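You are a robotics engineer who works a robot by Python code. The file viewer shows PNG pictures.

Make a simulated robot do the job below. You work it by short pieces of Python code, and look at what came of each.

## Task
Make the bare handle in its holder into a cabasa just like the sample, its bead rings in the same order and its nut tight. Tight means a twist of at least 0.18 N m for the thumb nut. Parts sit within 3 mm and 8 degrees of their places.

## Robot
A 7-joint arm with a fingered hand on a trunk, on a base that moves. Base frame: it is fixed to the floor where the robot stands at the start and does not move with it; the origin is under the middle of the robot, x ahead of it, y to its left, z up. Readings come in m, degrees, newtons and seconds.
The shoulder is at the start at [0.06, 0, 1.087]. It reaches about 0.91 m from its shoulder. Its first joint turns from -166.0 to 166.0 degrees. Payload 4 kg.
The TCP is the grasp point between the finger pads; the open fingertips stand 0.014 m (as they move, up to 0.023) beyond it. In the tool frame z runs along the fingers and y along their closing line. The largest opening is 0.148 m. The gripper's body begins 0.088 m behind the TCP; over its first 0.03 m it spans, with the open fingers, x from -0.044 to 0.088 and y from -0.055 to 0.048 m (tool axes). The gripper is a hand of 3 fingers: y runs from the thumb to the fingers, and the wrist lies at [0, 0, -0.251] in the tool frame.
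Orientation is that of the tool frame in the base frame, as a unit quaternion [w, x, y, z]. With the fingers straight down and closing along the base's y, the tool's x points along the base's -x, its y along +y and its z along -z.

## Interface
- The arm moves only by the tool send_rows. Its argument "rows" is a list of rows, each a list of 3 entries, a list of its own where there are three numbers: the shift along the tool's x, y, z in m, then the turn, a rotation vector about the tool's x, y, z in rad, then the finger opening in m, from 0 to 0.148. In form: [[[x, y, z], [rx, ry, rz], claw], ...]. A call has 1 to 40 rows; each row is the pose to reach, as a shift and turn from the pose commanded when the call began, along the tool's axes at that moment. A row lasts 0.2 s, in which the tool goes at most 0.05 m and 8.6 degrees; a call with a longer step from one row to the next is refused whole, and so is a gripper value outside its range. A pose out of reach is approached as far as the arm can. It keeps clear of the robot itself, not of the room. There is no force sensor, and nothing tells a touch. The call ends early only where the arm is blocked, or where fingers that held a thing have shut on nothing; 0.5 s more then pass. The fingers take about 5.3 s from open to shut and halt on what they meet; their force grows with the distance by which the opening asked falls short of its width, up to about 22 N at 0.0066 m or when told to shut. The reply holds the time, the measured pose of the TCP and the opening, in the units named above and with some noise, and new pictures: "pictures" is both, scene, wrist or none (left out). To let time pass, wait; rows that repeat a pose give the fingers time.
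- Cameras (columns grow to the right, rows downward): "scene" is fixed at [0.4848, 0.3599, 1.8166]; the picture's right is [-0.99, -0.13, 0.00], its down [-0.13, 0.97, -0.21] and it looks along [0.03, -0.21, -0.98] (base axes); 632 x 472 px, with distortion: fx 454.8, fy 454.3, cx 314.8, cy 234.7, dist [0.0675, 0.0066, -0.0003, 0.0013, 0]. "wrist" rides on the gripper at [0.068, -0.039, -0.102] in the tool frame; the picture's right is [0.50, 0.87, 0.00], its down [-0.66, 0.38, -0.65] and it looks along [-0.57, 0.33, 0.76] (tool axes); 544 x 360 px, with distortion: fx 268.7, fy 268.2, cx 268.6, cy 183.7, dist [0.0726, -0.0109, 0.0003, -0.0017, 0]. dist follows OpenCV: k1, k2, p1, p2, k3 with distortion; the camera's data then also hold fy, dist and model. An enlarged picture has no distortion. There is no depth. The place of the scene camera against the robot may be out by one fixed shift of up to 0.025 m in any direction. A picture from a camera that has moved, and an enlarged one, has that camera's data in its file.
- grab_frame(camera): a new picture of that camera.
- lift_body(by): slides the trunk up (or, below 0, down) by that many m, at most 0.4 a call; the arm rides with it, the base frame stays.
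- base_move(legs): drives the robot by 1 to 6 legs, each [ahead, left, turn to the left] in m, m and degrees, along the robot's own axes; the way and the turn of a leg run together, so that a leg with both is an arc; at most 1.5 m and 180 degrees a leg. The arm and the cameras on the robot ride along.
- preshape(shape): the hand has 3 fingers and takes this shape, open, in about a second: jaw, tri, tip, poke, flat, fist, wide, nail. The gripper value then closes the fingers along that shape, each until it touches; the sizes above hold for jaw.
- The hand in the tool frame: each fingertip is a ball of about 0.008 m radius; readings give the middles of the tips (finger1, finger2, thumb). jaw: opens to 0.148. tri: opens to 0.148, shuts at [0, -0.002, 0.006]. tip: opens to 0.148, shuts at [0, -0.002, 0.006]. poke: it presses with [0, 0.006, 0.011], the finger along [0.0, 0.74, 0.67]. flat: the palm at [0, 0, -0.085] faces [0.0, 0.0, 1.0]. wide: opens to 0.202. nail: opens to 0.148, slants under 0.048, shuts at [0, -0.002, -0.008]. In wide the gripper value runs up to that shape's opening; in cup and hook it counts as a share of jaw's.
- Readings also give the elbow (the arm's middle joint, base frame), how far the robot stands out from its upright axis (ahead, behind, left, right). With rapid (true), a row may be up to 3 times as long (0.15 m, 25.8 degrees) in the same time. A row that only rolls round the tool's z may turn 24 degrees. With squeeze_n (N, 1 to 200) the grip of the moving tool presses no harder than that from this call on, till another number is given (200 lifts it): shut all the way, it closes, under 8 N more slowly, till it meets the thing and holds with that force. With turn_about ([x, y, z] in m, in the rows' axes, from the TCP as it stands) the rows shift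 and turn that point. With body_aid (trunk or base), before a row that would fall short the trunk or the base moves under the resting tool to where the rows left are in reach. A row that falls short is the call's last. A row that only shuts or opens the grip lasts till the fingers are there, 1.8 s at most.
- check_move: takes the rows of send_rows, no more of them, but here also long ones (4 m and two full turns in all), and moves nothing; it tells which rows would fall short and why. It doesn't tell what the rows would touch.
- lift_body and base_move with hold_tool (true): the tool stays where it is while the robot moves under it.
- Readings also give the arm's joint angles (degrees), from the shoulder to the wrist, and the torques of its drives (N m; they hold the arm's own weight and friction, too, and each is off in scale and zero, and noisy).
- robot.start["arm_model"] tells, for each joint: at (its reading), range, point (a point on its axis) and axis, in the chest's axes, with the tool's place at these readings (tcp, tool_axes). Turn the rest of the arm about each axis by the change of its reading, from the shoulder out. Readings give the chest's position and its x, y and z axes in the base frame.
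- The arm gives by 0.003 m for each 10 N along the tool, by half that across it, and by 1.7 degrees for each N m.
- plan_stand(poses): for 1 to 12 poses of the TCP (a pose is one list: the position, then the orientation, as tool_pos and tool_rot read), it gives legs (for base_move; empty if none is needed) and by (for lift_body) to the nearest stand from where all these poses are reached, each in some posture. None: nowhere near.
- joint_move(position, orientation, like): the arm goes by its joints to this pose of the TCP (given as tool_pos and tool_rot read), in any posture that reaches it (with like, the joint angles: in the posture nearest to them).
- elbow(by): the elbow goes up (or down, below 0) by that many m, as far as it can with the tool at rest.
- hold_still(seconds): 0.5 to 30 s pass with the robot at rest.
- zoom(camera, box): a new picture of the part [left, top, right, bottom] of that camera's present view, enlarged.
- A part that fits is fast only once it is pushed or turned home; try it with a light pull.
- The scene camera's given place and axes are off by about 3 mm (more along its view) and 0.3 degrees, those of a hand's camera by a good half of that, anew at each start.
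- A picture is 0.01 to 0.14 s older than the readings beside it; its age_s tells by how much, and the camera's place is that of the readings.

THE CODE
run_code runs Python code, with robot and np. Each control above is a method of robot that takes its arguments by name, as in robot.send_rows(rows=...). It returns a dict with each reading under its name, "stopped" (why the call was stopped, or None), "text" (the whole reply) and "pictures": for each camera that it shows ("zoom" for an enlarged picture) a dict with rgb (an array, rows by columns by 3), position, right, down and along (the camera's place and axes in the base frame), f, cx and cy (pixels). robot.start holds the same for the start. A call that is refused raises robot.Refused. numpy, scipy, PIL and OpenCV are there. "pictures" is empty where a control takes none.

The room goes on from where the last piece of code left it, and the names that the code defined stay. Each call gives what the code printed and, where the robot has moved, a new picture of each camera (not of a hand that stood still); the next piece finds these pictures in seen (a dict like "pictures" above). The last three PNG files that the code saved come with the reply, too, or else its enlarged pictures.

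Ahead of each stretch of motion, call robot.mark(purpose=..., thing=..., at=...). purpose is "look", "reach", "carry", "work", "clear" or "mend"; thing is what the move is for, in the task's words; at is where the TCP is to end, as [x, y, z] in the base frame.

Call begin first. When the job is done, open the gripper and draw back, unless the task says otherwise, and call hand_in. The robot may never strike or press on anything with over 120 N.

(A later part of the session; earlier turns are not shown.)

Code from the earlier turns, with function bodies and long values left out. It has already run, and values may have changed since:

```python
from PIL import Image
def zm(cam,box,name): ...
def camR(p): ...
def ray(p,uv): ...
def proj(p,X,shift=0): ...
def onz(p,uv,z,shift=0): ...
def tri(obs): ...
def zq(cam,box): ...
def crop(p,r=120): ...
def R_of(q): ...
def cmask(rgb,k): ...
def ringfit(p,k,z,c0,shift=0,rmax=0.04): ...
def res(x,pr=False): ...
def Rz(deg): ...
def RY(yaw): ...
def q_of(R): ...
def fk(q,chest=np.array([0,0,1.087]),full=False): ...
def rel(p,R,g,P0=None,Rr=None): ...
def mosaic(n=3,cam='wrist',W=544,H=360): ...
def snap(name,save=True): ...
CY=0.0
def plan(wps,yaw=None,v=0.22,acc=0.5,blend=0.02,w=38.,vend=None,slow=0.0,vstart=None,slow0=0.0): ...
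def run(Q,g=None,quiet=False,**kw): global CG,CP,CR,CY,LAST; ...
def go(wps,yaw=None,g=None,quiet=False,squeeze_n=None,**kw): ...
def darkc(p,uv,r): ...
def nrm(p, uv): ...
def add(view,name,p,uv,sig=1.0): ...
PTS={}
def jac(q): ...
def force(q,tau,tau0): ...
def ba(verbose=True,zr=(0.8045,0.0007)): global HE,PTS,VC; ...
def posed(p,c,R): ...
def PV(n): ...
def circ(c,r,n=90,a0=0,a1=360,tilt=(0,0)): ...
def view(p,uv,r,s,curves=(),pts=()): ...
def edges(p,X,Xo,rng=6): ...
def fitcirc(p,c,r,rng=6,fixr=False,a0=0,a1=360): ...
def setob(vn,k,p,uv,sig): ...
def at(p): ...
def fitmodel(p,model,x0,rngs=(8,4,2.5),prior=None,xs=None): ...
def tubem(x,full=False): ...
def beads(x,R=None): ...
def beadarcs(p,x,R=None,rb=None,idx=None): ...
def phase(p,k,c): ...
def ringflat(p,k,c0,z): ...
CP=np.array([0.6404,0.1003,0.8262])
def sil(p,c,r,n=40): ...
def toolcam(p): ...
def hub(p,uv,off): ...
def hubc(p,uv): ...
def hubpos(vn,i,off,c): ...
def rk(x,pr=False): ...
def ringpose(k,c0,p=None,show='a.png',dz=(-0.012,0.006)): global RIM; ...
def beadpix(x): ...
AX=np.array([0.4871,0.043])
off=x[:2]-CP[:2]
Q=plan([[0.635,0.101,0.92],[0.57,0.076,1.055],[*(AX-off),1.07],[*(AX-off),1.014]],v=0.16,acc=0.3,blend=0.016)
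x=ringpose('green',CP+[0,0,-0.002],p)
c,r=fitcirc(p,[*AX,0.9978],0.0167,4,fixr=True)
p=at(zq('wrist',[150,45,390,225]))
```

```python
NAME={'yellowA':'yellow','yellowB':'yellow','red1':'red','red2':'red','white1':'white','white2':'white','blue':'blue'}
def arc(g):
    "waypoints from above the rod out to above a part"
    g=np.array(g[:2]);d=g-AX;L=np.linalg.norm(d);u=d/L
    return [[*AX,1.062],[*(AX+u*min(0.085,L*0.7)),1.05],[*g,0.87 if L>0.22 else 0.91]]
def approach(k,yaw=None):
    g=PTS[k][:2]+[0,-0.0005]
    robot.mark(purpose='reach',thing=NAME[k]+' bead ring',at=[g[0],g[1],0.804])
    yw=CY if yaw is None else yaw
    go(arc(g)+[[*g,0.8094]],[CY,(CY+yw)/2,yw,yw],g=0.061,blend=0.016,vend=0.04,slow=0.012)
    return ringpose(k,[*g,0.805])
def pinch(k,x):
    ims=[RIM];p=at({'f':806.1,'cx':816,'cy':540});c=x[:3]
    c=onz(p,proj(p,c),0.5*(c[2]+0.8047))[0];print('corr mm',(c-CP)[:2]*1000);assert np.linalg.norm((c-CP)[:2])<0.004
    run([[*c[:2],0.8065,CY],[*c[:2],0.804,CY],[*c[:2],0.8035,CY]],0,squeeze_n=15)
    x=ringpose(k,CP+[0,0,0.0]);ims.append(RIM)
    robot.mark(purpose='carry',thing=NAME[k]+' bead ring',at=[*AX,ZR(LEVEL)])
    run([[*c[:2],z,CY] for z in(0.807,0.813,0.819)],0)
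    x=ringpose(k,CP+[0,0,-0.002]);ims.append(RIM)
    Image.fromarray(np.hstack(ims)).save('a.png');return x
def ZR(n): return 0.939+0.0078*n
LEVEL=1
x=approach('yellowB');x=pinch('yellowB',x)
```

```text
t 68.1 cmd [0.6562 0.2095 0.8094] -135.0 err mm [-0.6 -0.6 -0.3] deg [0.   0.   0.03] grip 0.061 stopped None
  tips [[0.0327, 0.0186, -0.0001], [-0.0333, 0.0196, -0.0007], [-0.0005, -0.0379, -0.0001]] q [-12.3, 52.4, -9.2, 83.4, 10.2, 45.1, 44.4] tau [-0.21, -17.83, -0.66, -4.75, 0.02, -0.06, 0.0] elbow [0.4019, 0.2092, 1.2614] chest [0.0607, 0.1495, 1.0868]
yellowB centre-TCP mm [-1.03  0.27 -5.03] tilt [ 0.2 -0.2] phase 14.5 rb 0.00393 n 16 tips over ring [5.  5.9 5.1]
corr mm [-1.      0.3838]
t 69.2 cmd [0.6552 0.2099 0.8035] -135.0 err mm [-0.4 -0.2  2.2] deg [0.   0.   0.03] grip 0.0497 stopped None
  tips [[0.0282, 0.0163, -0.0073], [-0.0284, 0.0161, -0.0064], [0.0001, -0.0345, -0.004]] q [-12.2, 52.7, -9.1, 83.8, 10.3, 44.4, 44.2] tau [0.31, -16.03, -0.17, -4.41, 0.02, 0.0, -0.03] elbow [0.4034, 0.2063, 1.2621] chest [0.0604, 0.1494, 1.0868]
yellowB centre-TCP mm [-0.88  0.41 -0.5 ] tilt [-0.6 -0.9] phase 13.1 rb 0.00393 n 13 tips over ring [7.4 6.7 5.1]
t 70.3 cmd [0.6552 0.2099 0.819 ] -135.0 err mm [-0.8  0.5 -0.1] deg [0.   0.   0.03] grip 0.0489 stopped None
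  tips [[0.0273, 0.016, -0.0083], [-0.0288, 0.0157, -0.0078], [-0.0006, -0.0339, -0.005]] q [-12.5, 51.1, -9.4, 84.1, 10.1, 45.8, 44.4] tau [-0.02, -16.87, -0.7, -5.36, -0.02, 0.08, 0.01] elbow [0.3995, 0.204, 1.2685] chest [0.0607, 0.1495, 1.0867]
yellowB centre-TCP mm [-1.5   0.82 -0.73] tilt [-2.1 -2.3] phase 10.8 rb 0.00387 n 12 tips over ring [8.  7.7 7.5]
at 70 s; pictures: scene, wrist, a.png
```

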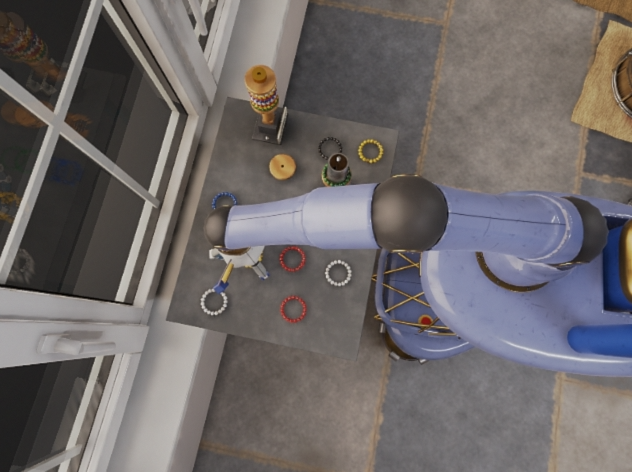

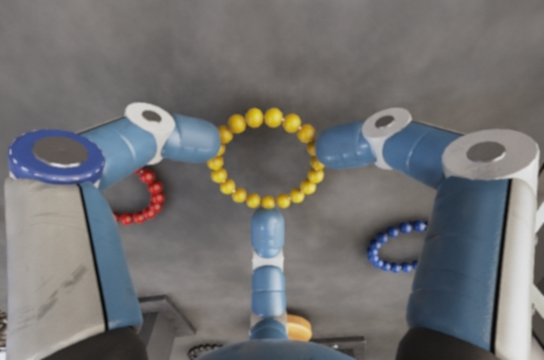

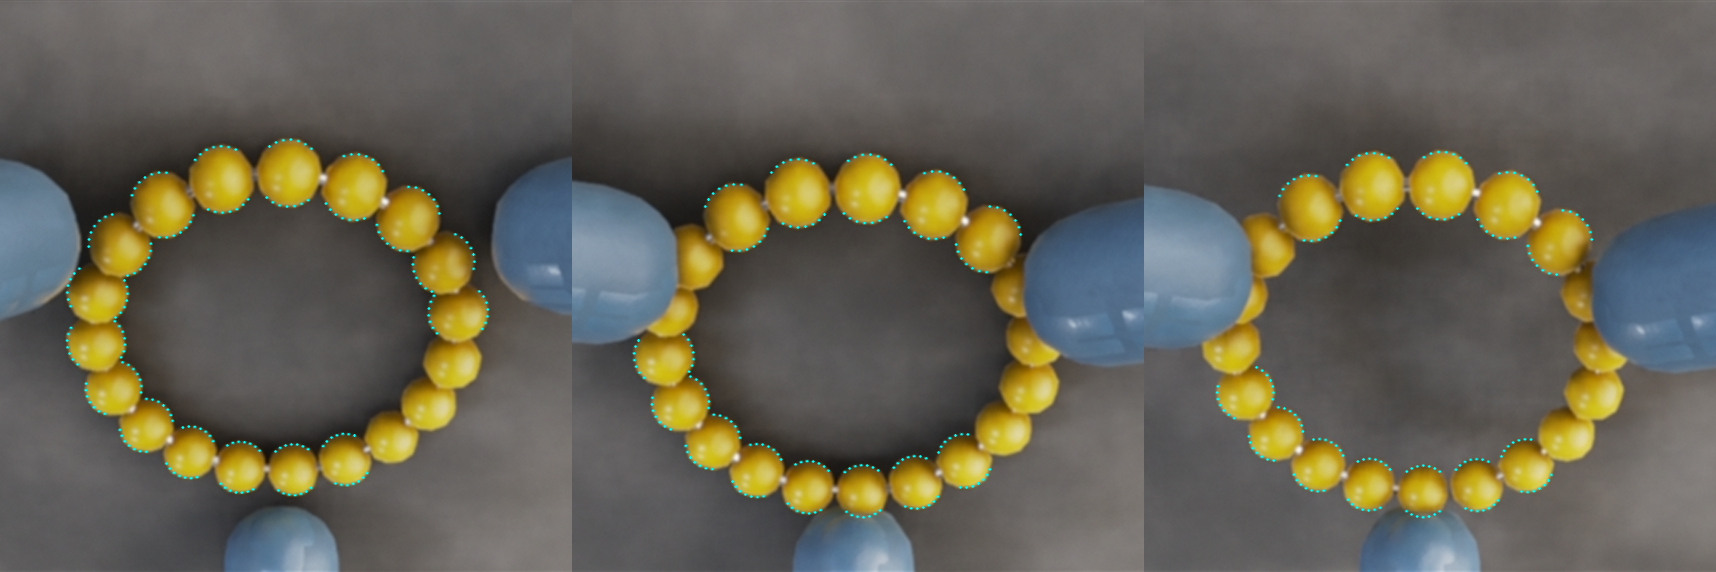

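```python
def carry(k,x,yaw=-135):
    off=(x[:2]-CP[:2])*0.5;off=(Rz(yaw-CY)@np.r_[off,0])[:2];g=CP[:2].copy();d=g-AX;L=np.linalg.norm(d);u=d/L
    A=AX+[-0.0002,0.0004]-off
    go([[*g,0.87 if L>0.22 else 0.92],[*(AX+u*min(0.088,L*0.7)),1.05],[*A,1.066],[*A,1.013]],[CY,(CY+yaw)/2,yaw,yaw],v=0.18,acc=0.3,blend=0.016)
    p=at(zq('wrist',[150,45,390,225]))
    x=ringpose(k,CP+[0,0,-0.002],p)
    c,r=fitcirc(p,[*(AX+[0,0.0005]),0.9978],0.0167,4,fixr=True);print('tube',c,'ring',x[:3])
    global IM1
    IM1=view(p,(272,179),179,1.6,[circ(c,r)]+beadarcs(p,x[:6]));Image.fromarray(IM1).save('a.png')
    return x,c
def lower(k,x,c):
    d=(c-x[:3])[:2];print('corr mm',d*1000);assert np.linalg.norm(d)<0.003 and np.linalg.norm(x[3:5])<np.radians(6) and abs(x[2]-CP[2]+0.001)<0.0025
    A=CP[:2]+d;rel_=x[:3]-CP
    go([[*A,1.007],[*A,ZR(LEVEL)]],v=0.06,acc=0.15,blend=0.002,vstart=0.03,slow0=0.018)
    p=at(zq('wrist',[150,45,390,225]));i2=view(p,(272,179),179,1.6,beadarcs(p,np.r_[CP+rel_,x[3:6]]))
    robot.mark(purpose='clear',thing=NAME[k]+' bead ring',at=[*AX,1.05])
    z=ZR(LEVEL);run([[*(A*0.5+AX*0.5),z+0.0005,CY],[*AX,z+0.002,CY],[*AX,z+0.004,CY]],0.061)
    p=at(zq('wrist',[150,45,390,225]));i3=view(p,(272,179),179,1.6,beadarcs(p,np.r_[AX,z-0.0042,0,0,x[5]]))
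    Image.fromarray(np.hstack([IM1,i2,i3])).save('a.png')
x,c=carry('yellowB',x);lower('yellowB',x,c)
```

```text
t 70.9 cmd [0.4877 0.043  1.013 ] -135.0 err mm [ 166.7  167.9 -185.6] deg [0.   0.   0.03] grip 0.0197 stopped stopped in row 2: the held thing left the tool; the commanded pose is now the measured one
  tips [[0.0116, 0.0075, -0.0098], [-0.0122, 0.007, -0.0095], [0.0002, -0.0185, -0.0098]] q [-12.6, 50.2, -9.5, 84.2, 10.0, 46.4, 44.5] tau [-0.04, -16.97, -0.77, -5.4, -0.07, 0.08, 0.03] elbow [0.3964, 0.2086, 1.2741] chest [0.0606, 0.1495, 1.0868]
EXTRA {'stopped in row 2': 'the held thing left the tool; the commanded pose is now the measured one'}
time: 70.9
tool_pos: [0.6544, 0.2109, 0.8274]
tool_rot: [0.0, 0.924, 0.383, 0.0]
grip_width: 0.0197
shape: nail
fingertips: [[0.0116, 0.0075, -0.0098], [-0.0122, 0.007, -0.0095], [0.0002, -0.0185, -0.0098]]
joint angles: [-12.6, 50.2, -9.5, 84.2, 10.0, 46.4, 44.5]
joint torques: [-0.04, -16.97, -0.77, -5.4, -0.07, 0.08, 0.03]
elbow: [0.3964, 0.2086, 1.2741]
joints allow a turn about the tool's z of: [160.0, -260.0]
trunk travel left (down, up): [-0.522, 0.068]
robot x, y, heading: [0.0601, 0.1506, -0.1]
stands out: [0.664, 0.342, 0.328, 0.288]
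chest position: [0.0606, 0.1495, 1.0868]
chest axes: [[1.0, -0.0001, -0.0001], [0.0001, 1.0, -0.0001], [0.0001, 0.0001, 1.0]]
stopped in row 2: the held thing left the tool; the commanded pose is now the measured one
Traceback (most recent call last):
  File "code52", line 21, in <module>
    x,c=carry('yellowB',x);lower('yellowB',x,c)
        ~~~~~^^^^^^^^^^^^^
  File "code52", line 5, in carry
    go([[*g,0.87 if L>0.22 else 0.92],[*(AX+u*min(0.088,L*0.7)),1.05],[*A,1.066],[*A,1.013]],[CY,(CY+yaw)/2,yaw,yaw],v=0.18,acc=0.3,blend=0.016)
    ~~^^^^^^^^^^^^^^^^^^^^^^^^^^^^^^^^^^^^^^^^^^^^^^^^^^^^^^^^^^^^^^^^^^^^^^^^^^^^^^^^^^^^^^^^^^^^^^^^^^^^^^^^^^^^^^^^^^^^^^^^^^^^^^^^^^^^^^^^^^
  File "code11", line 47, in go
    return run(plan(wps,yaw,**kw),g,quiet,**k2)
  File "code11", line 43, in run
    print(r['text']);raise RuntimeError('stopped')
                     ^^^^^^^^^^^^^^^^^^^^^^^^^^^^^
RuntimeError: stopped
at 71 s; pictures: scene, wrist
```

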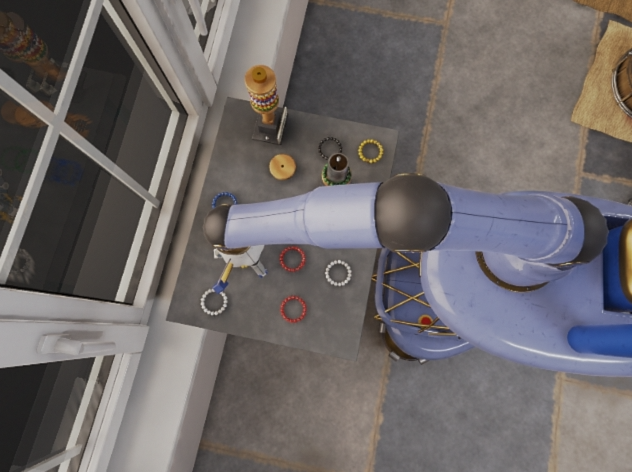

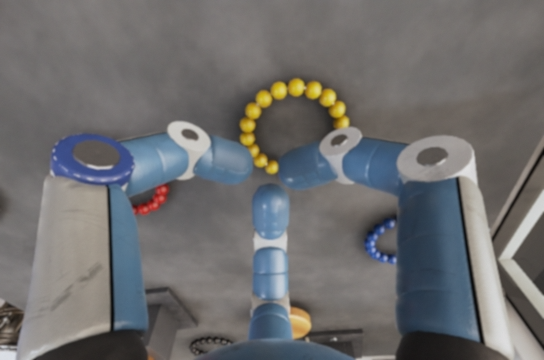

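```python
CP=np.array([0.6550,0.2105,0.8276]);CY=-135.;CR=RY(CY)
p=at(zq('wrist',[200,50,380,200]));c,R,rb,ph=ringflat(p,'yellowB',onz(p,(285,185),0.805)[0],0.8047);print(c,R,rb)
Image.fromarray(view(p,(272,179),179,1.6,beadarcs(p,np.r_[c,0,0,ph]))).save('b.png')
robot.mark(purpose='mend',thing='yellow bead ring',at=[c[0],c[1],0.805])
Q=plan([[c[0],c[1],0.823]],v=0.03,acc=0.1);run(np.vstack([Q,Q[-1]]),[0.058]*len(Q)+[0.062])
x=ringpose('yellowB',c)
```

```text
[0.6686 0.2114 0.8047] 0.025039083884391432 0.003932219175453087
t 73.1 cmd [0.6686 0.2114 0.823 ] -135.0 err mm [-1.2  0.2 -0.1] deg [0.   0.   0.03] grip 0.0615 stopped None
  tips [[0.0337, 0.0196, 0.0002], [-0.0324, 0.0198, -0.0002], [-0.0004, -0.0388, -0.0001]] q [-12.2, 52.6, -9.4, 80.2, 10.0, 48.1, 44.7] tau [-0.01, -17.97, -0.71, -5.15, -0.01, -0.01, -0.01] elbow [0.3997, 0.2065, 1.2657] chest [0.0607, 0.1495, 1.0868]
yellowB centre-TCP mm [  0.64   0.42 -17.64] tilt [ 0.2 -0.1] phase 0.1 rb 0.00393 n 16 tips over ring [17.3 18.  17.7]
at 73 s; pictures: scene, wrist, b.png, a.png
```

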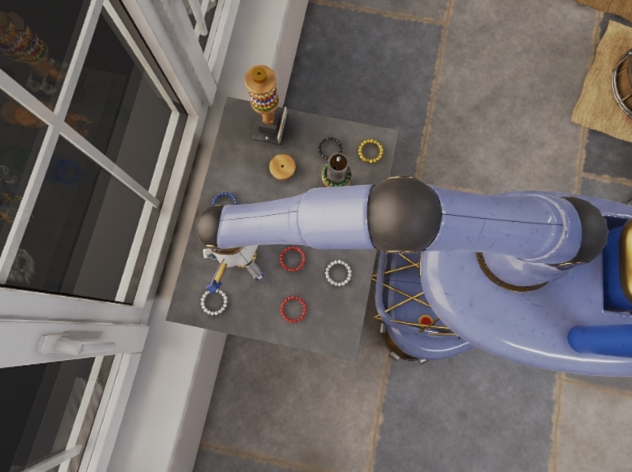

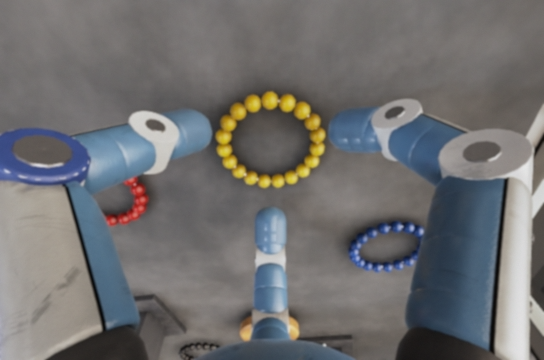

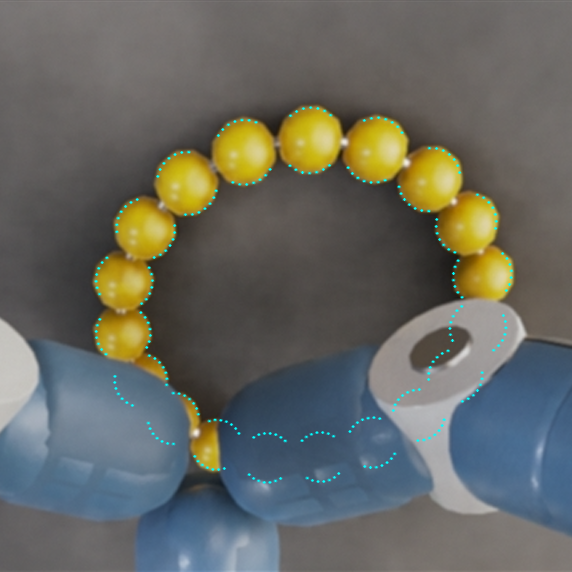

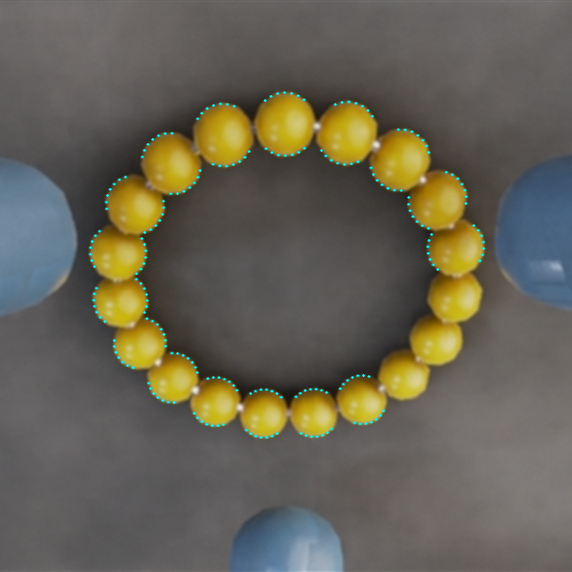

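```python
c=np.array([0.6689,0.2115]);ims=[]
go([[*c,0.8075]],g=0.055,v=0.04,acc=0.1)
x=ringpose('yellowB',[*c,0.805]);ims.append(RIM)
Image.fromarray(np.hstack(ims)).save('a.png')
```

```text
t 74.3 cmd [0.6689 0.2115 0.8075] -135.0 err mm [ 0.5  0.4 -0.2] deg [0.   0.   0.03] grip 0.0548 stopped None
  tips [[0.0302, 0.0176, -0.0037], [-0.0302, 0.0172, -0.0037], [0.0002, -0.0365, -0.0039]] q [-12.1, 54.4, -9.2, 79.7, 10.2, 46.7, 44.6] tau [0.1, -17.42, -0.65, -5.07, 0.03, -0.08, -0.02] elbow [0.4095, 0.2056, 1.2534] chest [0.0606, 0.1495, 1.0868]
yellowB centre-TCP mm [-0.39  0.1  -2.31] tilt [ 0.2 -0.1] phase 18.9 rb 0.00394 n 12 tips over ring [5.9 6.2 6.2]
at 74 s; pictures: scene, wrist, a.png
```

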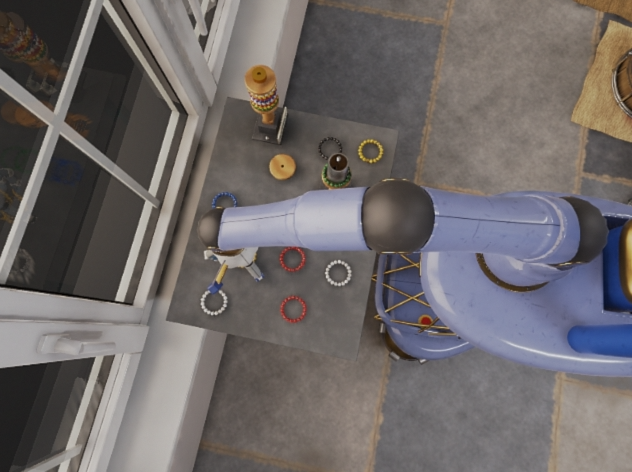

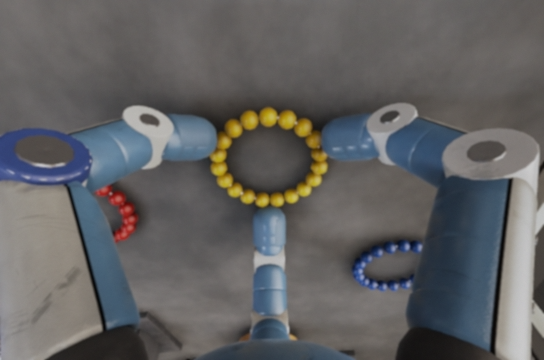

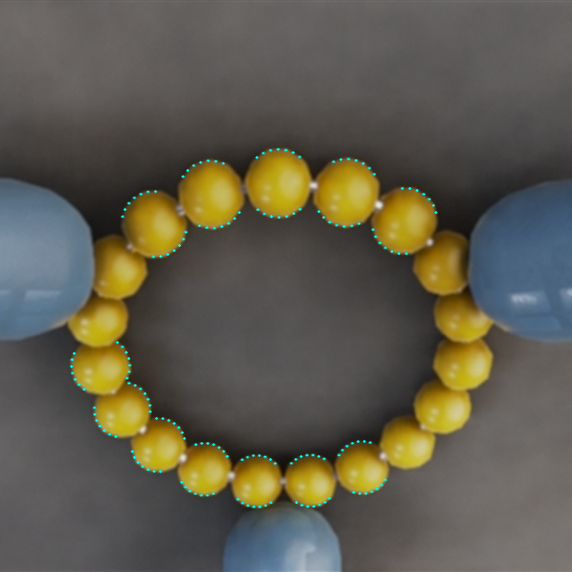

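```python
c=np.array([0.6686,0.2115])
run([[*c,0.8062,CY],[*c,0.8045,CY],[*c,0.8035,CY]],0,squeeze_n=15)
x=ringpose('yellowB',[*c,0.804]);ims.append(RIM)
run([[*c,0.806,CY],[*c,0.808,CY]],0)
x=ringpose('yellowB',[*c,0.807]);ims.append(RIM)
Image.fromarray(np.hstack(ims)).save('a.png')
```

```text
t 75.4 cmd [0.6686 0.2115 0.8035] -135.0 err mm [-0.2 -0.6  1.3] deg [ 0.15 -0.06  0.18] grip 0.0502 stopped None
  tips [[0.0281, 0.017, -0.007], [-0.0296, 0.0159, -0.0073], [0.0, -0.0326, -0.0048]] q [-11.9, 54.6, -9.1, 79.6, 10.3, 46.7, 44.4] tau [0.34, -14.55, -0.19, -3.59, -0.03, 0.26, -0.04] elbow [0.4093, 0.2053, 1.2528] chest [0.0604, 0.1494, 1.0868]
yellowB centre-TCP mm [-0.38 -0.34 -1.05] tilt [ 0.1 -0.3] phase 16.5 rb 0.00393 n 12 tips over ring [7.9 8.4 5.9]
t 76.3 cmd [0.6686 0.2115 0.808 ] -135.0 err mm [ 0.8 -0.6 -2. ] deg [0.   0.   0.03] grip 0.0504 stopped None
  tips [[0.0273, 0.017, -0.0072], [-0.0296, 0.0159, -0.0073], [0.0, -0.0326, -0.0048]] q [-12.0, 54.4, -9.2, 79.7, 10.2, 46.8, 44.6] tau [-0.24, -18.29, -0.86, -4.96, -0.03, -0.04, 0.01] elbow [0.4099, 0.2086, 1.2548] chest [0.0606, 0.1495, 1.0867]
yellowB centre-TCP mm [-0.67 -0.26 -1.29] tilt [-0.5 -0.8] phase 16.3 rb 0.00393 n 13 tips over ring [8.1 8.4 6.6]
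at 76 s; pictures: scene, wrist, a.png
```

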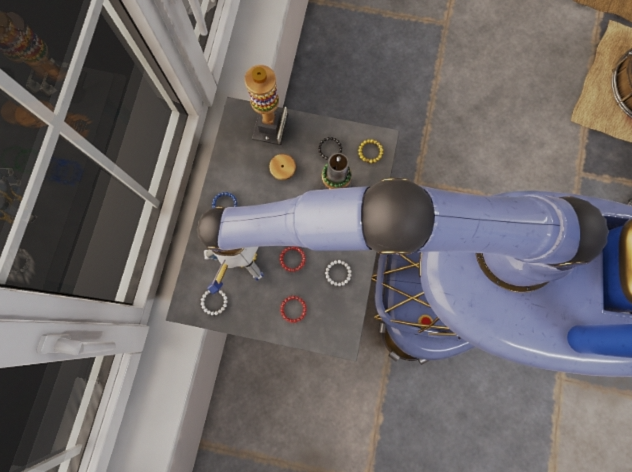

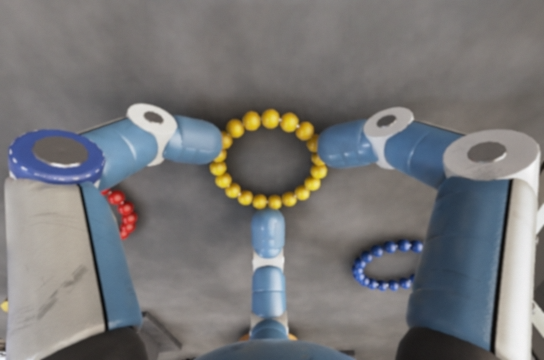

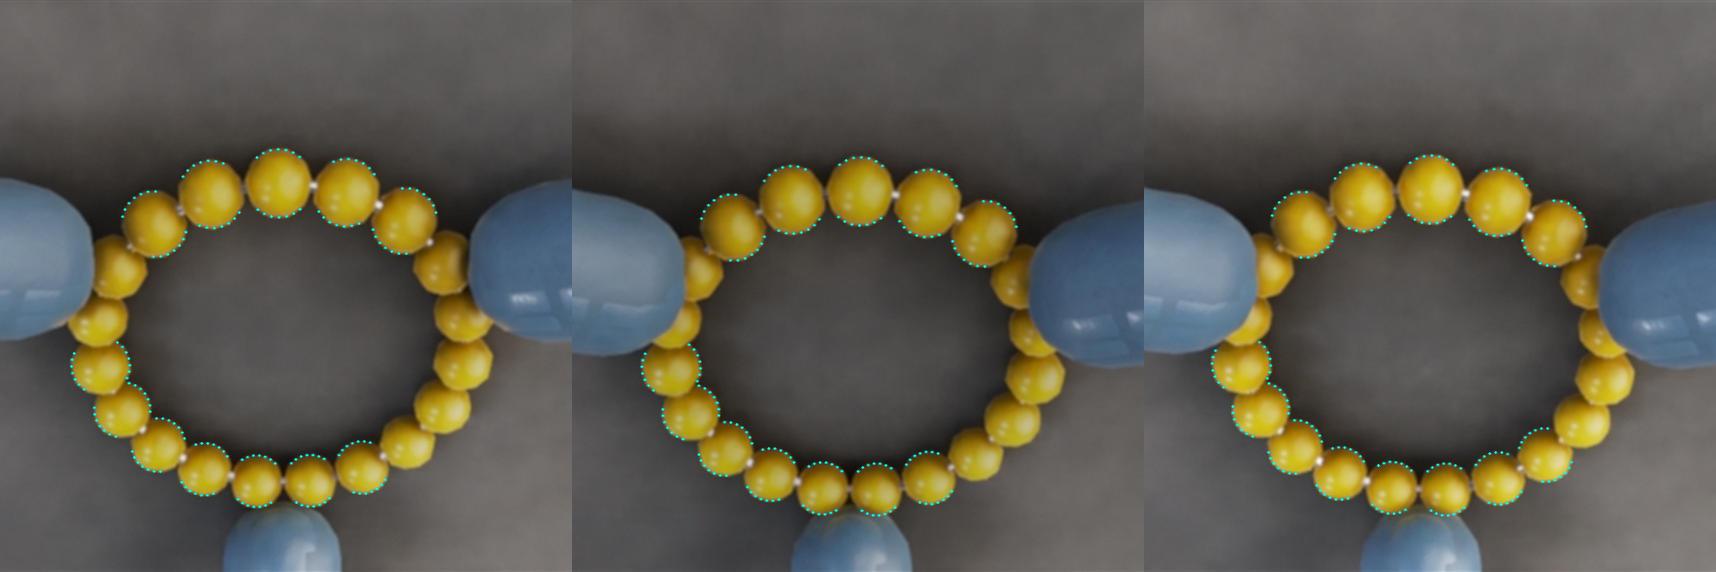

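```python
robot.mark(purpose='carry',thing='yellow bead ring',at=[*AX,ZR(LEVEL)])
b0=beadpix(x);ims=[RIM]
run([[*c,z,CY] for z in(0.809,0.8105,0.812,0.8135,0.815)],0)
x=ringpose('yellowB',CP-[0,0,0.001]);ims.append(RIM);b1=beadpix(x);print(np.round((b1-b0)[::3],1).tolist())
Image.fromarray(np.hstack(ims)).save('a.png')
```

```text
t 77.6 cmd [0.6686 0.2115 0.815 ] -135.0 err mm [-0.1 -1.2 -0.5] deg [0.   0.   0.03] grip 0.0504 stopped None
  tips [[0.0277, 0.0155, -0.007], [-0.0273, 0.0159, -0.0072], [0.0, -0.0326, -0.0048]] q [-12.2, 53.6, -9.3, 79.8, 10.1, 47.5, 44.7] tau [-0.14, -17.74, -0.82, -5.5, -0.04, 0.07, 0.0] elbow [0.407, 0.2085, 1.2567] chest [0.0607, 0.1495, 1.0868]
yellowB centre-TCP mm [-0.53  0.2  -1.17] tilt [-0.8 -0.8] phase 17.0 rb 0.00388 n 13 tips over ring [7.8 8.  6.6]
[[-0.4, -3.8], [-2.1, -3.0], [-1.3, -1.1], [0.5, -0.3], [1.7, -0.7], [1.7, -2.1], [0.4, -3.6]]
at 78 s; pictures: scene, wrist, a.png
```

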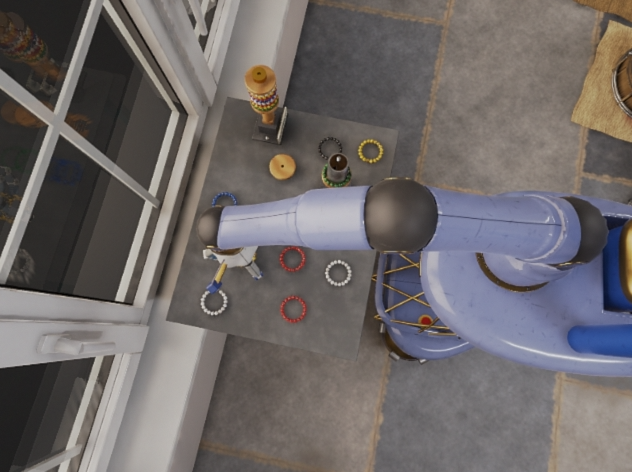

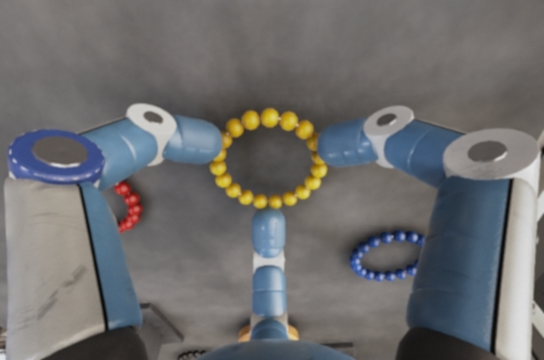

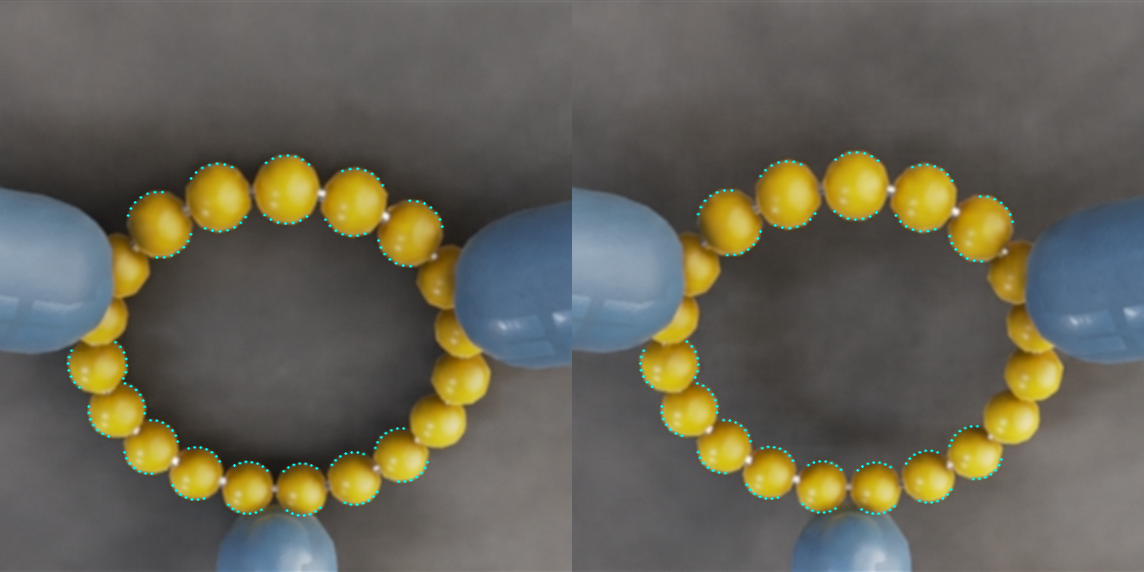

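```python
b0=beadpix(x);ims=[RIM]
run([[*c,z,CY] for z in(0.8165,0.819,0.822,0.825,0.828,0.830)],0)
x=ringpose('yellowB',CP-[0,0,0.001]);ims.append(RIM);b1=beadpix(x);print(np.round((b1-b0)[::3],1).tolist())
Image.fromarray(np.hstack(ims)).save('a.png')
```

```text
t 79.1 cmd [0.6686 0.2115 0.83  ] -135.0 err mm [ 0.   0.1 -1.3] deg [0.   0.   0.03] grip 0.051 stopped None
  tips [[0.0279, 0.016, -0.0058], [-0.0273, 0.0159, -0.0072], [0.0, -0.0326, -0.0048]] q [-12.3, 52.0, -9.5, 80.0, 9.9, 48.9, 44.8] tau [0.0, -17.72, -0.76, -5.52, -0.04, 0.09, 0.0] elbow [0.4005, 0.2068, 1.2663] chest [0.0606, 0.1495, 1.0868]
yellowB centre-TCP mm [-0.07  0.21 -1.54] tilt [-0.9  0.5] phase 17.7 rb 0.00388 n 12 tips over ring [7.7 8.2 6.5]
[[1.3, -5.5], [0.8, -2.7], [1.8, 0.7], [3.3, 1.5], [4.2, -0.7], [3.6, -4.0], [1.8, -5.7]]
at 79 s; pictures: scene, wrist, a.png
```

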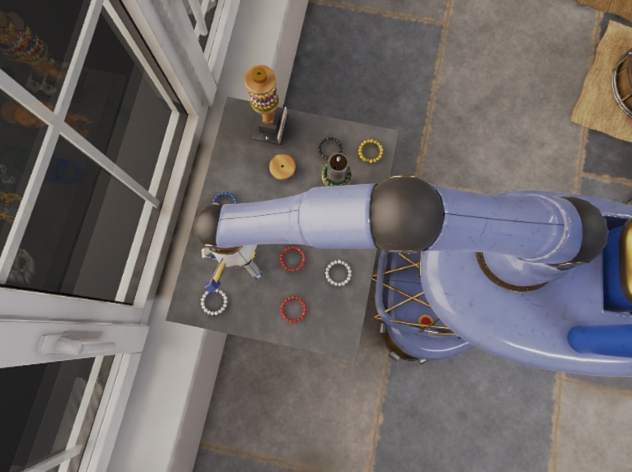

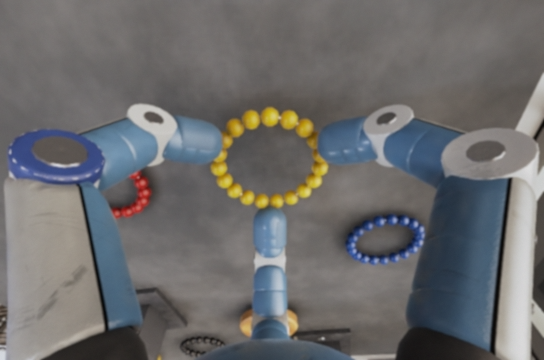

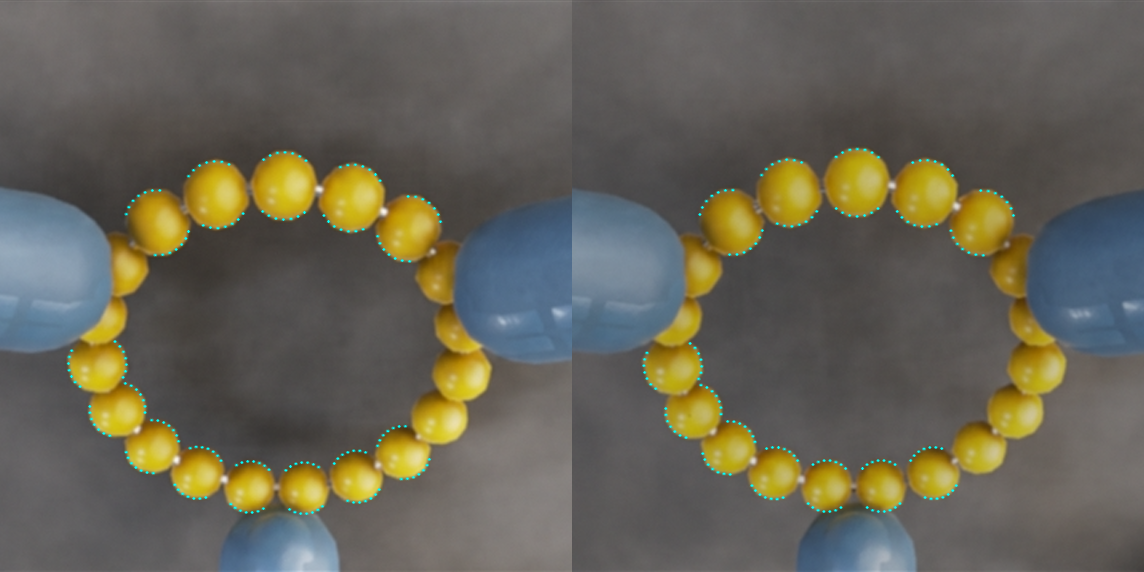

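```python
def carry(k,x,yaw=-135):
    off=(x[:2]-CP[:2])*0.5;off=(Rz(yaw-CY)@np.r_[off,0])[:2];g=CP[:2].copy();d=g-AX;L=np.linalg.norm(d);u=d/L
    A=AX+[-0.0002,0.0004]-off
    go([[*g,0.87 if L>0.22 else 0.92],[*(AX+u*min(0.088,L*0.7)),1.05],[*A,1.066],[*A,1.013]],[CY,(CY+yaw)/2,yaw,yaw],v=0.15,acc=0.15,blend=0.016)
    p=at(zq('wrist',[150,45,390,225]))
    x=ringpose(k,CP+[0,0,-0.002],p)
    c,r=fitcirc(p,[*(AX+[0,0.0005]),0.9978],0.0167,4,fixr=True);print('tube',c,'ring',x[:3])
    global IM1
    IM1=view(p,(272,179),179,1.6,[circ(c,r)]+beadarcs(p,x[:6]));Image.fromarray(IM1).save('a.png')
    return x,c
x,c=carry('yellowB',x);lower('yellowB',x,c)
```

```text
t 83.4 cmd [0.4869 0.0433 1.013 ] -135.0 err mm [ 1.7  0.7 -0.9] deg [0.11 0.04 0.03] grip 0.0516 stopped None
  tips [[0.0279, 0.016, -0.0058], [-0.028, 0.0151, -0.0052], [0.0, -0.0326, -0.0048]] q [-0.1, 10.5, -18.1, 113.7, 3.8, 56.6, 25.1] tau [-0.34, -9.66, -0.04, -5.59, -0.04, -0.07, 0.04] elbow [0.2166, 0.1413, 1.4136] chest [0.0606, 0.1494, 1.0868]
yellowB centre-TCP mm [-0.43 -0.04 -1.77] tilt [1.  0.4] phase 16.8 rb 0.00386 n 13 tips over ring [7.6 7.4 6. ]
tube [0.4855 0.0429 0.9978] ring [0.4865 0.0433 1.0112]
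corr mm [-1.0219 -0.3771]
t 85.5 cmd [0.4859 0.0429 0.9468] -135.0 err mm [ 0.5 -0.4 -1.4] deg [0.   0.   0.03] grip 0.0516 stopped None
  tips [[0.0279, 0.016, -0.0058], [-0.028, 0.0151, -0.0052], [0.0, -0.0326, -0.0048]] q [1.3, 16.7, -17.2, 119.0, 6.8, 45.3, 22.3] tau [-0.03, -10.58, -0.35, -5.06, -0.08, -0.06, 0.0] elbow [0.2482, 0.1345, 1.3981] chest [0.0607, 0.1494, 1.0868]
t 87.3 cmd [0.4871 0.043  0.9508] -135.0 err mm [ 0.7 -1.2 -0.4] deg [0.   0.   0.03] grip 0.0608 stopped None
  tips [[0.0326, 0.0196, 0.0001], [-0.0332, 0.0188, -0.0013], [0.0004, -0.0375, -0.0002]] q [1.2, 16.4, -17.3, 118.6, 6.6, 45.9, 22.6] tau [-0.08, -10.43, -0.39, -5.4, -0.03, 0.07, 0.01] elbow [0.245, 0.1365, 1.4008] chest [0.0606, 0.1494, 1.0868]
at 87 s; pictures: scene, wrist, a.png
```

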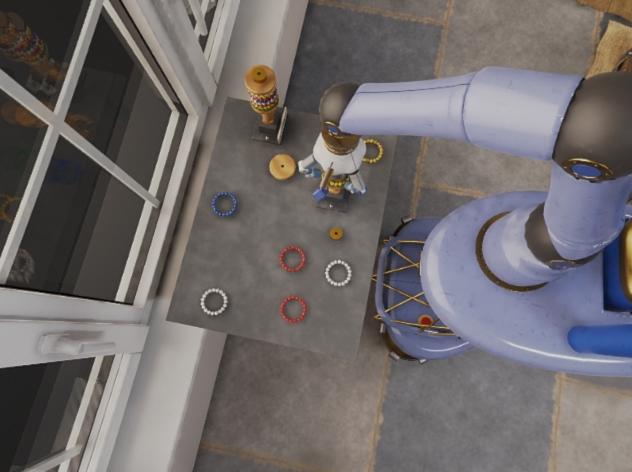

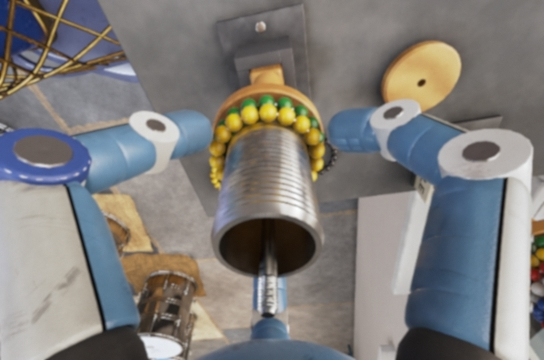

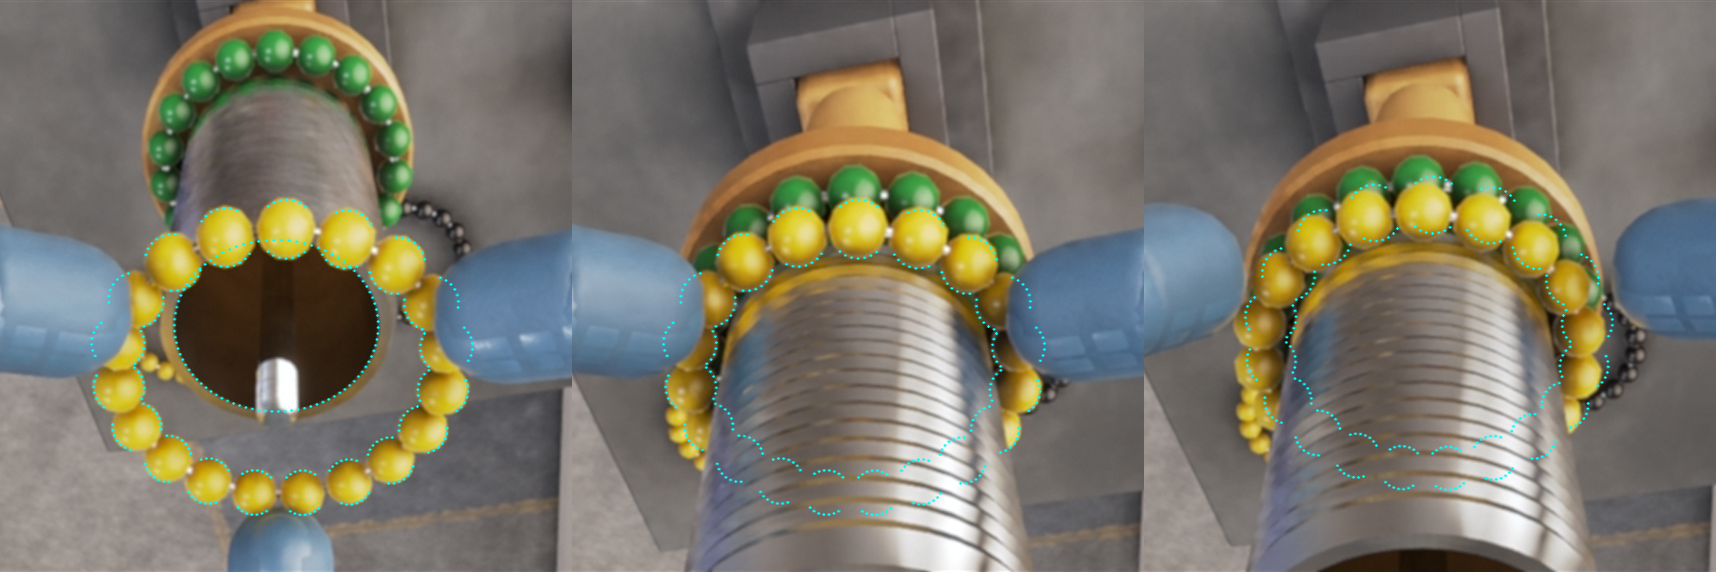

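```python
def approach(k,yaw=None):
    g=PTS[k][:2]+[-0.0003,-0.0003]
    robot.mark(purpose='reach',thing=NAME[k]+' bead ring',at=[g[0],g[1],0.804])
    yw=CY if yaw is None else yaw
    Q=plan(arc(g)+[[*g,0.816]],[CY,(CY+yw)/2,yw,yw],blend=0.016)
    run(Q,np.where(np.linalg.norm(Q[:,:2]-AX,axis=1)>0.04,0.055,0.061))
    return ringpose(k,[*g,0.805])
def pinch(k,x):
    p=at({'f':806.1,'cx':816,'cy':540});c=x[:3]
    c=onz(p,proj(p,c),0.5*(c[2]+0.8049))[0];print('corr mm',(c-CP)[:2]*1000);assert np.linalg.norm((c-CP)[:2])<0.004
    c=c[:2];run([[*c,z,CY] for z in(0.813,0.8095,0.8075)],0.055)
    x=ringpose(k,[*c,0.805]);ims=[RIM];c=c+0.7*(x[:2]-c)
    run([[*c,z,CY] for z in(0.8062,0.8045,0.8035)],0,squeeze_n=15)
    x=ringpose(k,CP+[0,0,0.0]);ims.append(RIM)
    robot.mark(purpose='carry',thing=NAME[k]+' bead ring',at=[*AX,ZR(LEVEL)])
    run([[*c,z,CY] for z in(0.805,0.8065,0.808,0.8095,0.811,0.8125,0.814)],0)
    x=ringpose(k,CP+[0,0,-0.001]);ims.append(RIM)
    Image.fromarray(np.hstack(ims)).save('a.png');return x
LEVEL=2
x=approach('red1');x=pinch('red1',x)
```

```text
t 90.3 cmd [0.5596 0.2059 0.816 ] -135.0 err mm [-0.5  0.3 -1.9] deg [0.06 0.15 0.03] grip 0.0543 stopped None
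  tips [[0.031, 0.0179, -0.004], [-0.0318, 0.0168, -0.0042], [-0.0001, -0.0347, -0.0043]] q [-12.4, 40.0, -6.7, 108.7, 8.1, 31.9, 45.4] tau [0.35, -15.07, 0.0, -3.95, 0.02, -0.06, -0.05] elbow [0.3566, 0.1984, 1.3224] chest [0.0607, 0.1494, 1.0868]
red1 centre-TCP mm [ -0.14   1.39 -10.02] tilt [ 0.4 -0.3] phase 9.2 rb 0.00389 n 16 tips over ring [13.8 14.5 14.3]
corr mm [-0.2358  1.0396]
t 91.3 cmd [0.5594 0.207  0.8075] -135.0 err mm [ 0.  -0.8 -1.6] deg [0.   0.   0.03] grip 0.0543 stopped None
  tips [[0.031, 0.0179, -0.004], [-0.0318, 0.0168, -0.0042], [-0.0001, -0.0347, -0.0043]] q [-12.4, 41.1, -6.5, 108.6, 8.3, 30.8, 45.3] tau [0.15, -14.73, -0.21, -4.0, -0.01, -0.03, -0.01] elbow [0.3641, 0.1982, 1.319] chest [0.0606, 0.1495, 1.0868]
red1 centre-TCP mm [ 0.03 -0.01 -1.9 ] tilt [ 0.2 -0.2] phase 9.2 rb 0.0039 n 17 tips over ring [5.7 6.3 6.2]
t 92.4 cmd [0.5594 0.207  0.8035] -135.0 err mm [0.6 0.4 0.9] deg [ 0.15 -0.06  0.18] grip 0.0502 stopped None
  tips [[0.0263, 0.0176, -0.0066], [-0.0274, 0.0165, -0.0068], [0.0001, -0.0326, -0.0056]] q [-12.3, 41.4, -6.4, 108.4, 8.4, 30.8, 45.2] tau [-0.81, -11.87, 0.38, -3.32, 0.1, -0.06, 0.06] elbow [0.3642, 0.1991, 1.3158] chest [0.0602, 0.1493, 1.0869]
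red1 centre-TCP mm [-0.22 -0.44 -0.49] tilt [ 0.1 -0.2] phase 7.8 rb 0.00388 n 15 tips over ring [6.9 7.4 6.1]
t 94.1 cmd [0.5594 0.207  0.814 ] -135.0 err mm [ 0.3  0.8 -0.6] deg [0.   0.   0.03] grip 0.0507 stopped None
  tips [[0.0268, 0.0164, -0.0071], [-0.0274, 0.0165, -0.0068], [-0.0002, -0.0321, -0.0042]] q [-12.7, 40.2, -6.7, 108.7, 8.2, 31.6, 45.5] tau [-0.13, -14.65, -0.37, -4.34, -0.04, 0.07, 0.01] elbow [0.3612, 0.1998, 1.3227] chest [0.0606, 0.1495, 1.0868]
red1 centre-TCP mm [-0.3   0.05 -0.7 ] tilt [-0.1 -0.8] phase 7.2 rb 0.00377 n 15 tips over ring [7.4 7.5 5.3]
at 94 s; pictures: scene, wrist, a.png
```

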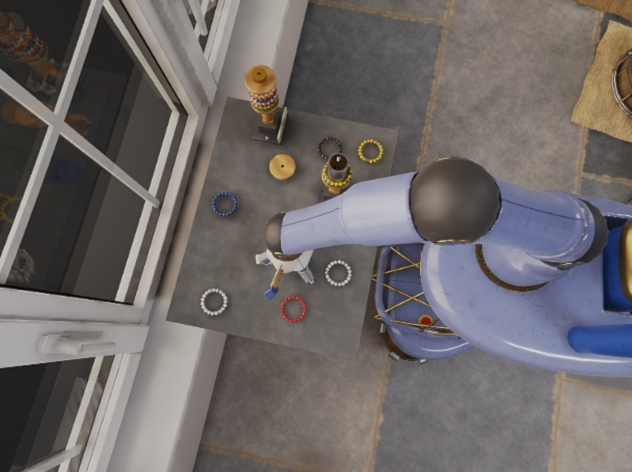

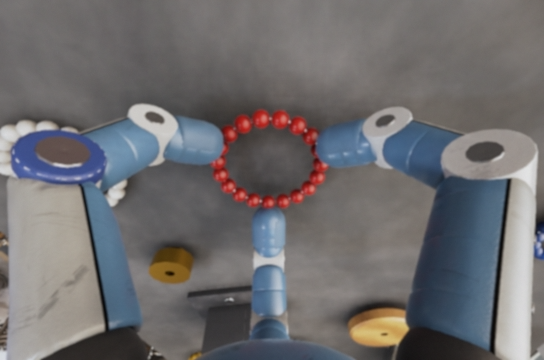

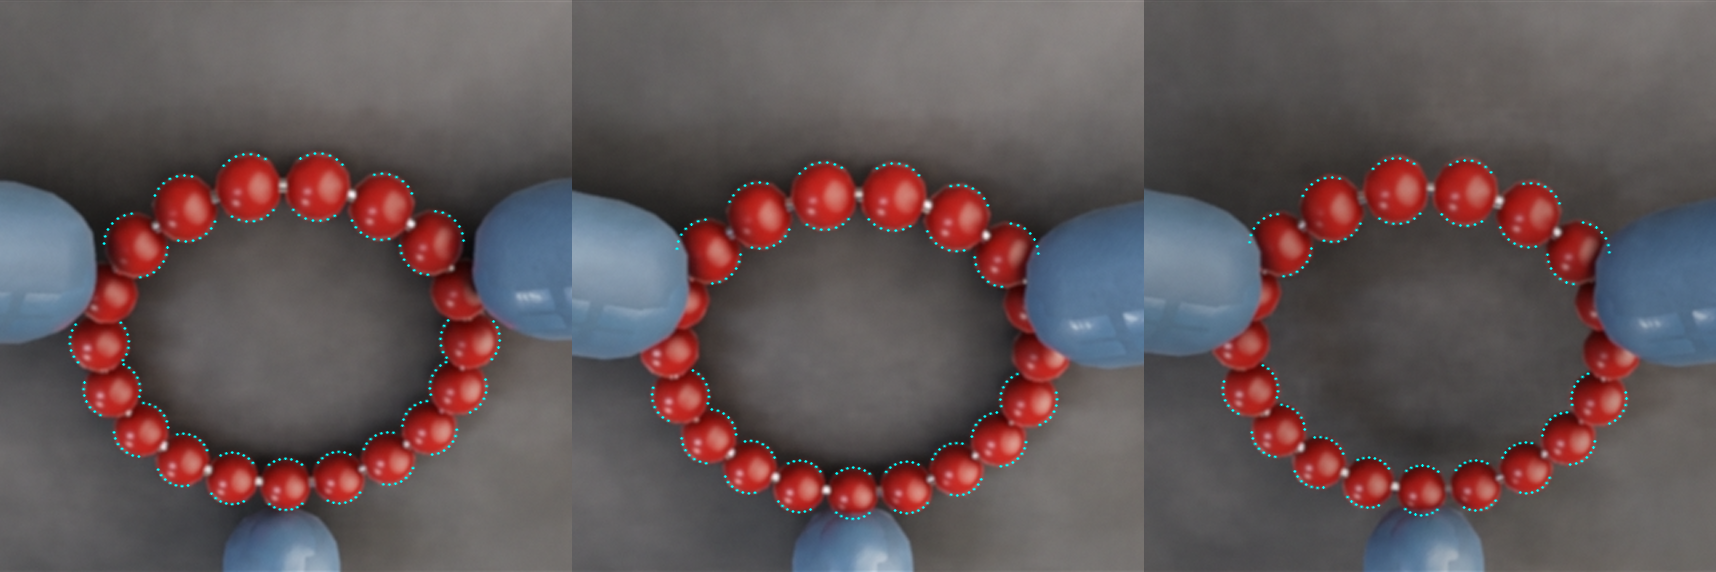

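```python
def carry(k,x,yaw=-135):
    off=(x[:2]-CP[:2])*0.5;off=(Rz(yaw-CY)@np.r_[off,0])[:2];g=CP[:2].copy();d=g-AX;L=np.linalg.norm(d);u=d/L
    A=AX+[-0.0005,0.0003]-off
    go([[*g,0.87 if L>0.22 else 0.92],[*(AX+u*min(0.088,L*0.7)),1.05],[*A,1.066],[*A,1.013]],[CY,(CY+yaw)/2,yaw,yaw],v=0.15,acc=0.15,blend=0.016,vstart=0.015,slow0=0.012)
    p=at(zq('wrist',[150,45,390,225]))
    x=ringpose(k,CP+[0,0,-0.002],p)
    c,r=fitcirc(p,[*(AX+[-0.0005,0.0003]),0.9978],0.0167,5,fixr=True);print('tube',c,'ring',x[:3])
    global IM1
    IM1=view(p,(272,179),179,1.6,[circ(c,r)]+beadarcs(p,x[:6]));Image.fromarray(IM1).save('a.png')
    return x,c
x,c=carry('red1',x);lower('red1',x,c)
```

```text
t 96.6 cmd [0.4868 0.0433 1.013 ] -135.0 err mm [ 65.4 145.5 -68.4] deg [ 0.04 -0.11  0.18] grip 0.0219 stopped stopped in row 11: the held thing left the tool; the commanded pose is now the measured one
  tips [[0.0123, 0.0063, -0.0111], [-0.0134, 0.0071, -0.01], [-0.0004, -0.0171, -0.0086]] q [-13.1, 23.6, -9.8, 107.9, 5.2, 48.9, 45.6] tau [-0.01, -11.68, -0.31, -5.46, -0.07, 0.06, 0.01] elbow [0.2824, 0.1851, 1.3813] chest [0.0603, 0.1492, 1.0867]
EXTRA {'stopped in row 11': 'the held thing left the tool; the commanded pose is now the measured one'}
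time: 96.6
tool_pos: [0.5522, 0.1888, 0.9446]
tool_rot: [0.0, 0.923, 0.384, 0.001]
grip_width: 0.0219
shape: nail
fingertips: [[0.0123, 0.0063, -0.0111], [-0.0134, 0.0071, -0.01], [-0.0004, -0.0171, -0.0086]]
joint angles: [-13.1, 23.6, -9.8, 107.9, 5.2, 48.9, 45.6]
joint torques: [-0.01, -11.68, -0.31, -5.46, -0.07, 0.06, 0.01]
elbow: [0.2824, 0.1851, 1.3813]
joints allow a turn about the tool's z of: [170.0, -270.0]
trunk travel left (down, up): [-0.522, 0.068]
robot x, y, heading: [0.0601, 0.1505, -0.1]
stands out: [0.562, 0.342, 0.328, 0.288]
chest position: [0.0603, 0.1492, 1.0867]
chest axes: [[1.0, 0.0, 0.0002], [0.0, 1.0, 0.0001], [-0.0002, -0.0001, 1.0]]
stopped in row 11: the held thing left the tool; the commanded pose is now the measured one
Traceback (most recent call last):
  File "code60", line 12, in <module>
    x,c=carry('red1',x);lower('red1',x,c)
        ~~~~~^^^^^^^^^^
  File "code60", line 5, in carry
    go([[*g,0.87 if L>0.22 else 0.92],[*(AX+u*min(0.088,L*0.7)),1.05],[*A,1.066],[*A,1.013]],[CY,(CY+yaw)/2,yaw,yaw],v=0.15,acc=0.15,blend=0.016,vstart=0.015,slow0=0.012)
    ~~^^^^^^^^^^^^^^^^^^^^^^^^^^^^^^^^^^^^^^^^^^^^^^^^^^^^^^^^^^^^^^^^^^^^^^^^^^^^^^^^^^^^^^^^^^^^^^^^^^^^^^^^^^^^^^^^^^^^^^^^^^^^^^^^^^^^^^^^^^^^^^^^^^^^^^^^^^^^^^^^^^^^
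  File "code11", line 47, in go
    return run(plan(wps,yaw,**kw),g,quiet,**k2)
  File "code11", line 43, in run
    print(r['text']);raise RuntimeError('stopped')
                     ^^^^^^^^^^^^^^^^^^^^^^^^^^^^^
RuntimeError: stopped
at 97 s; pictures: scene, wrist
```

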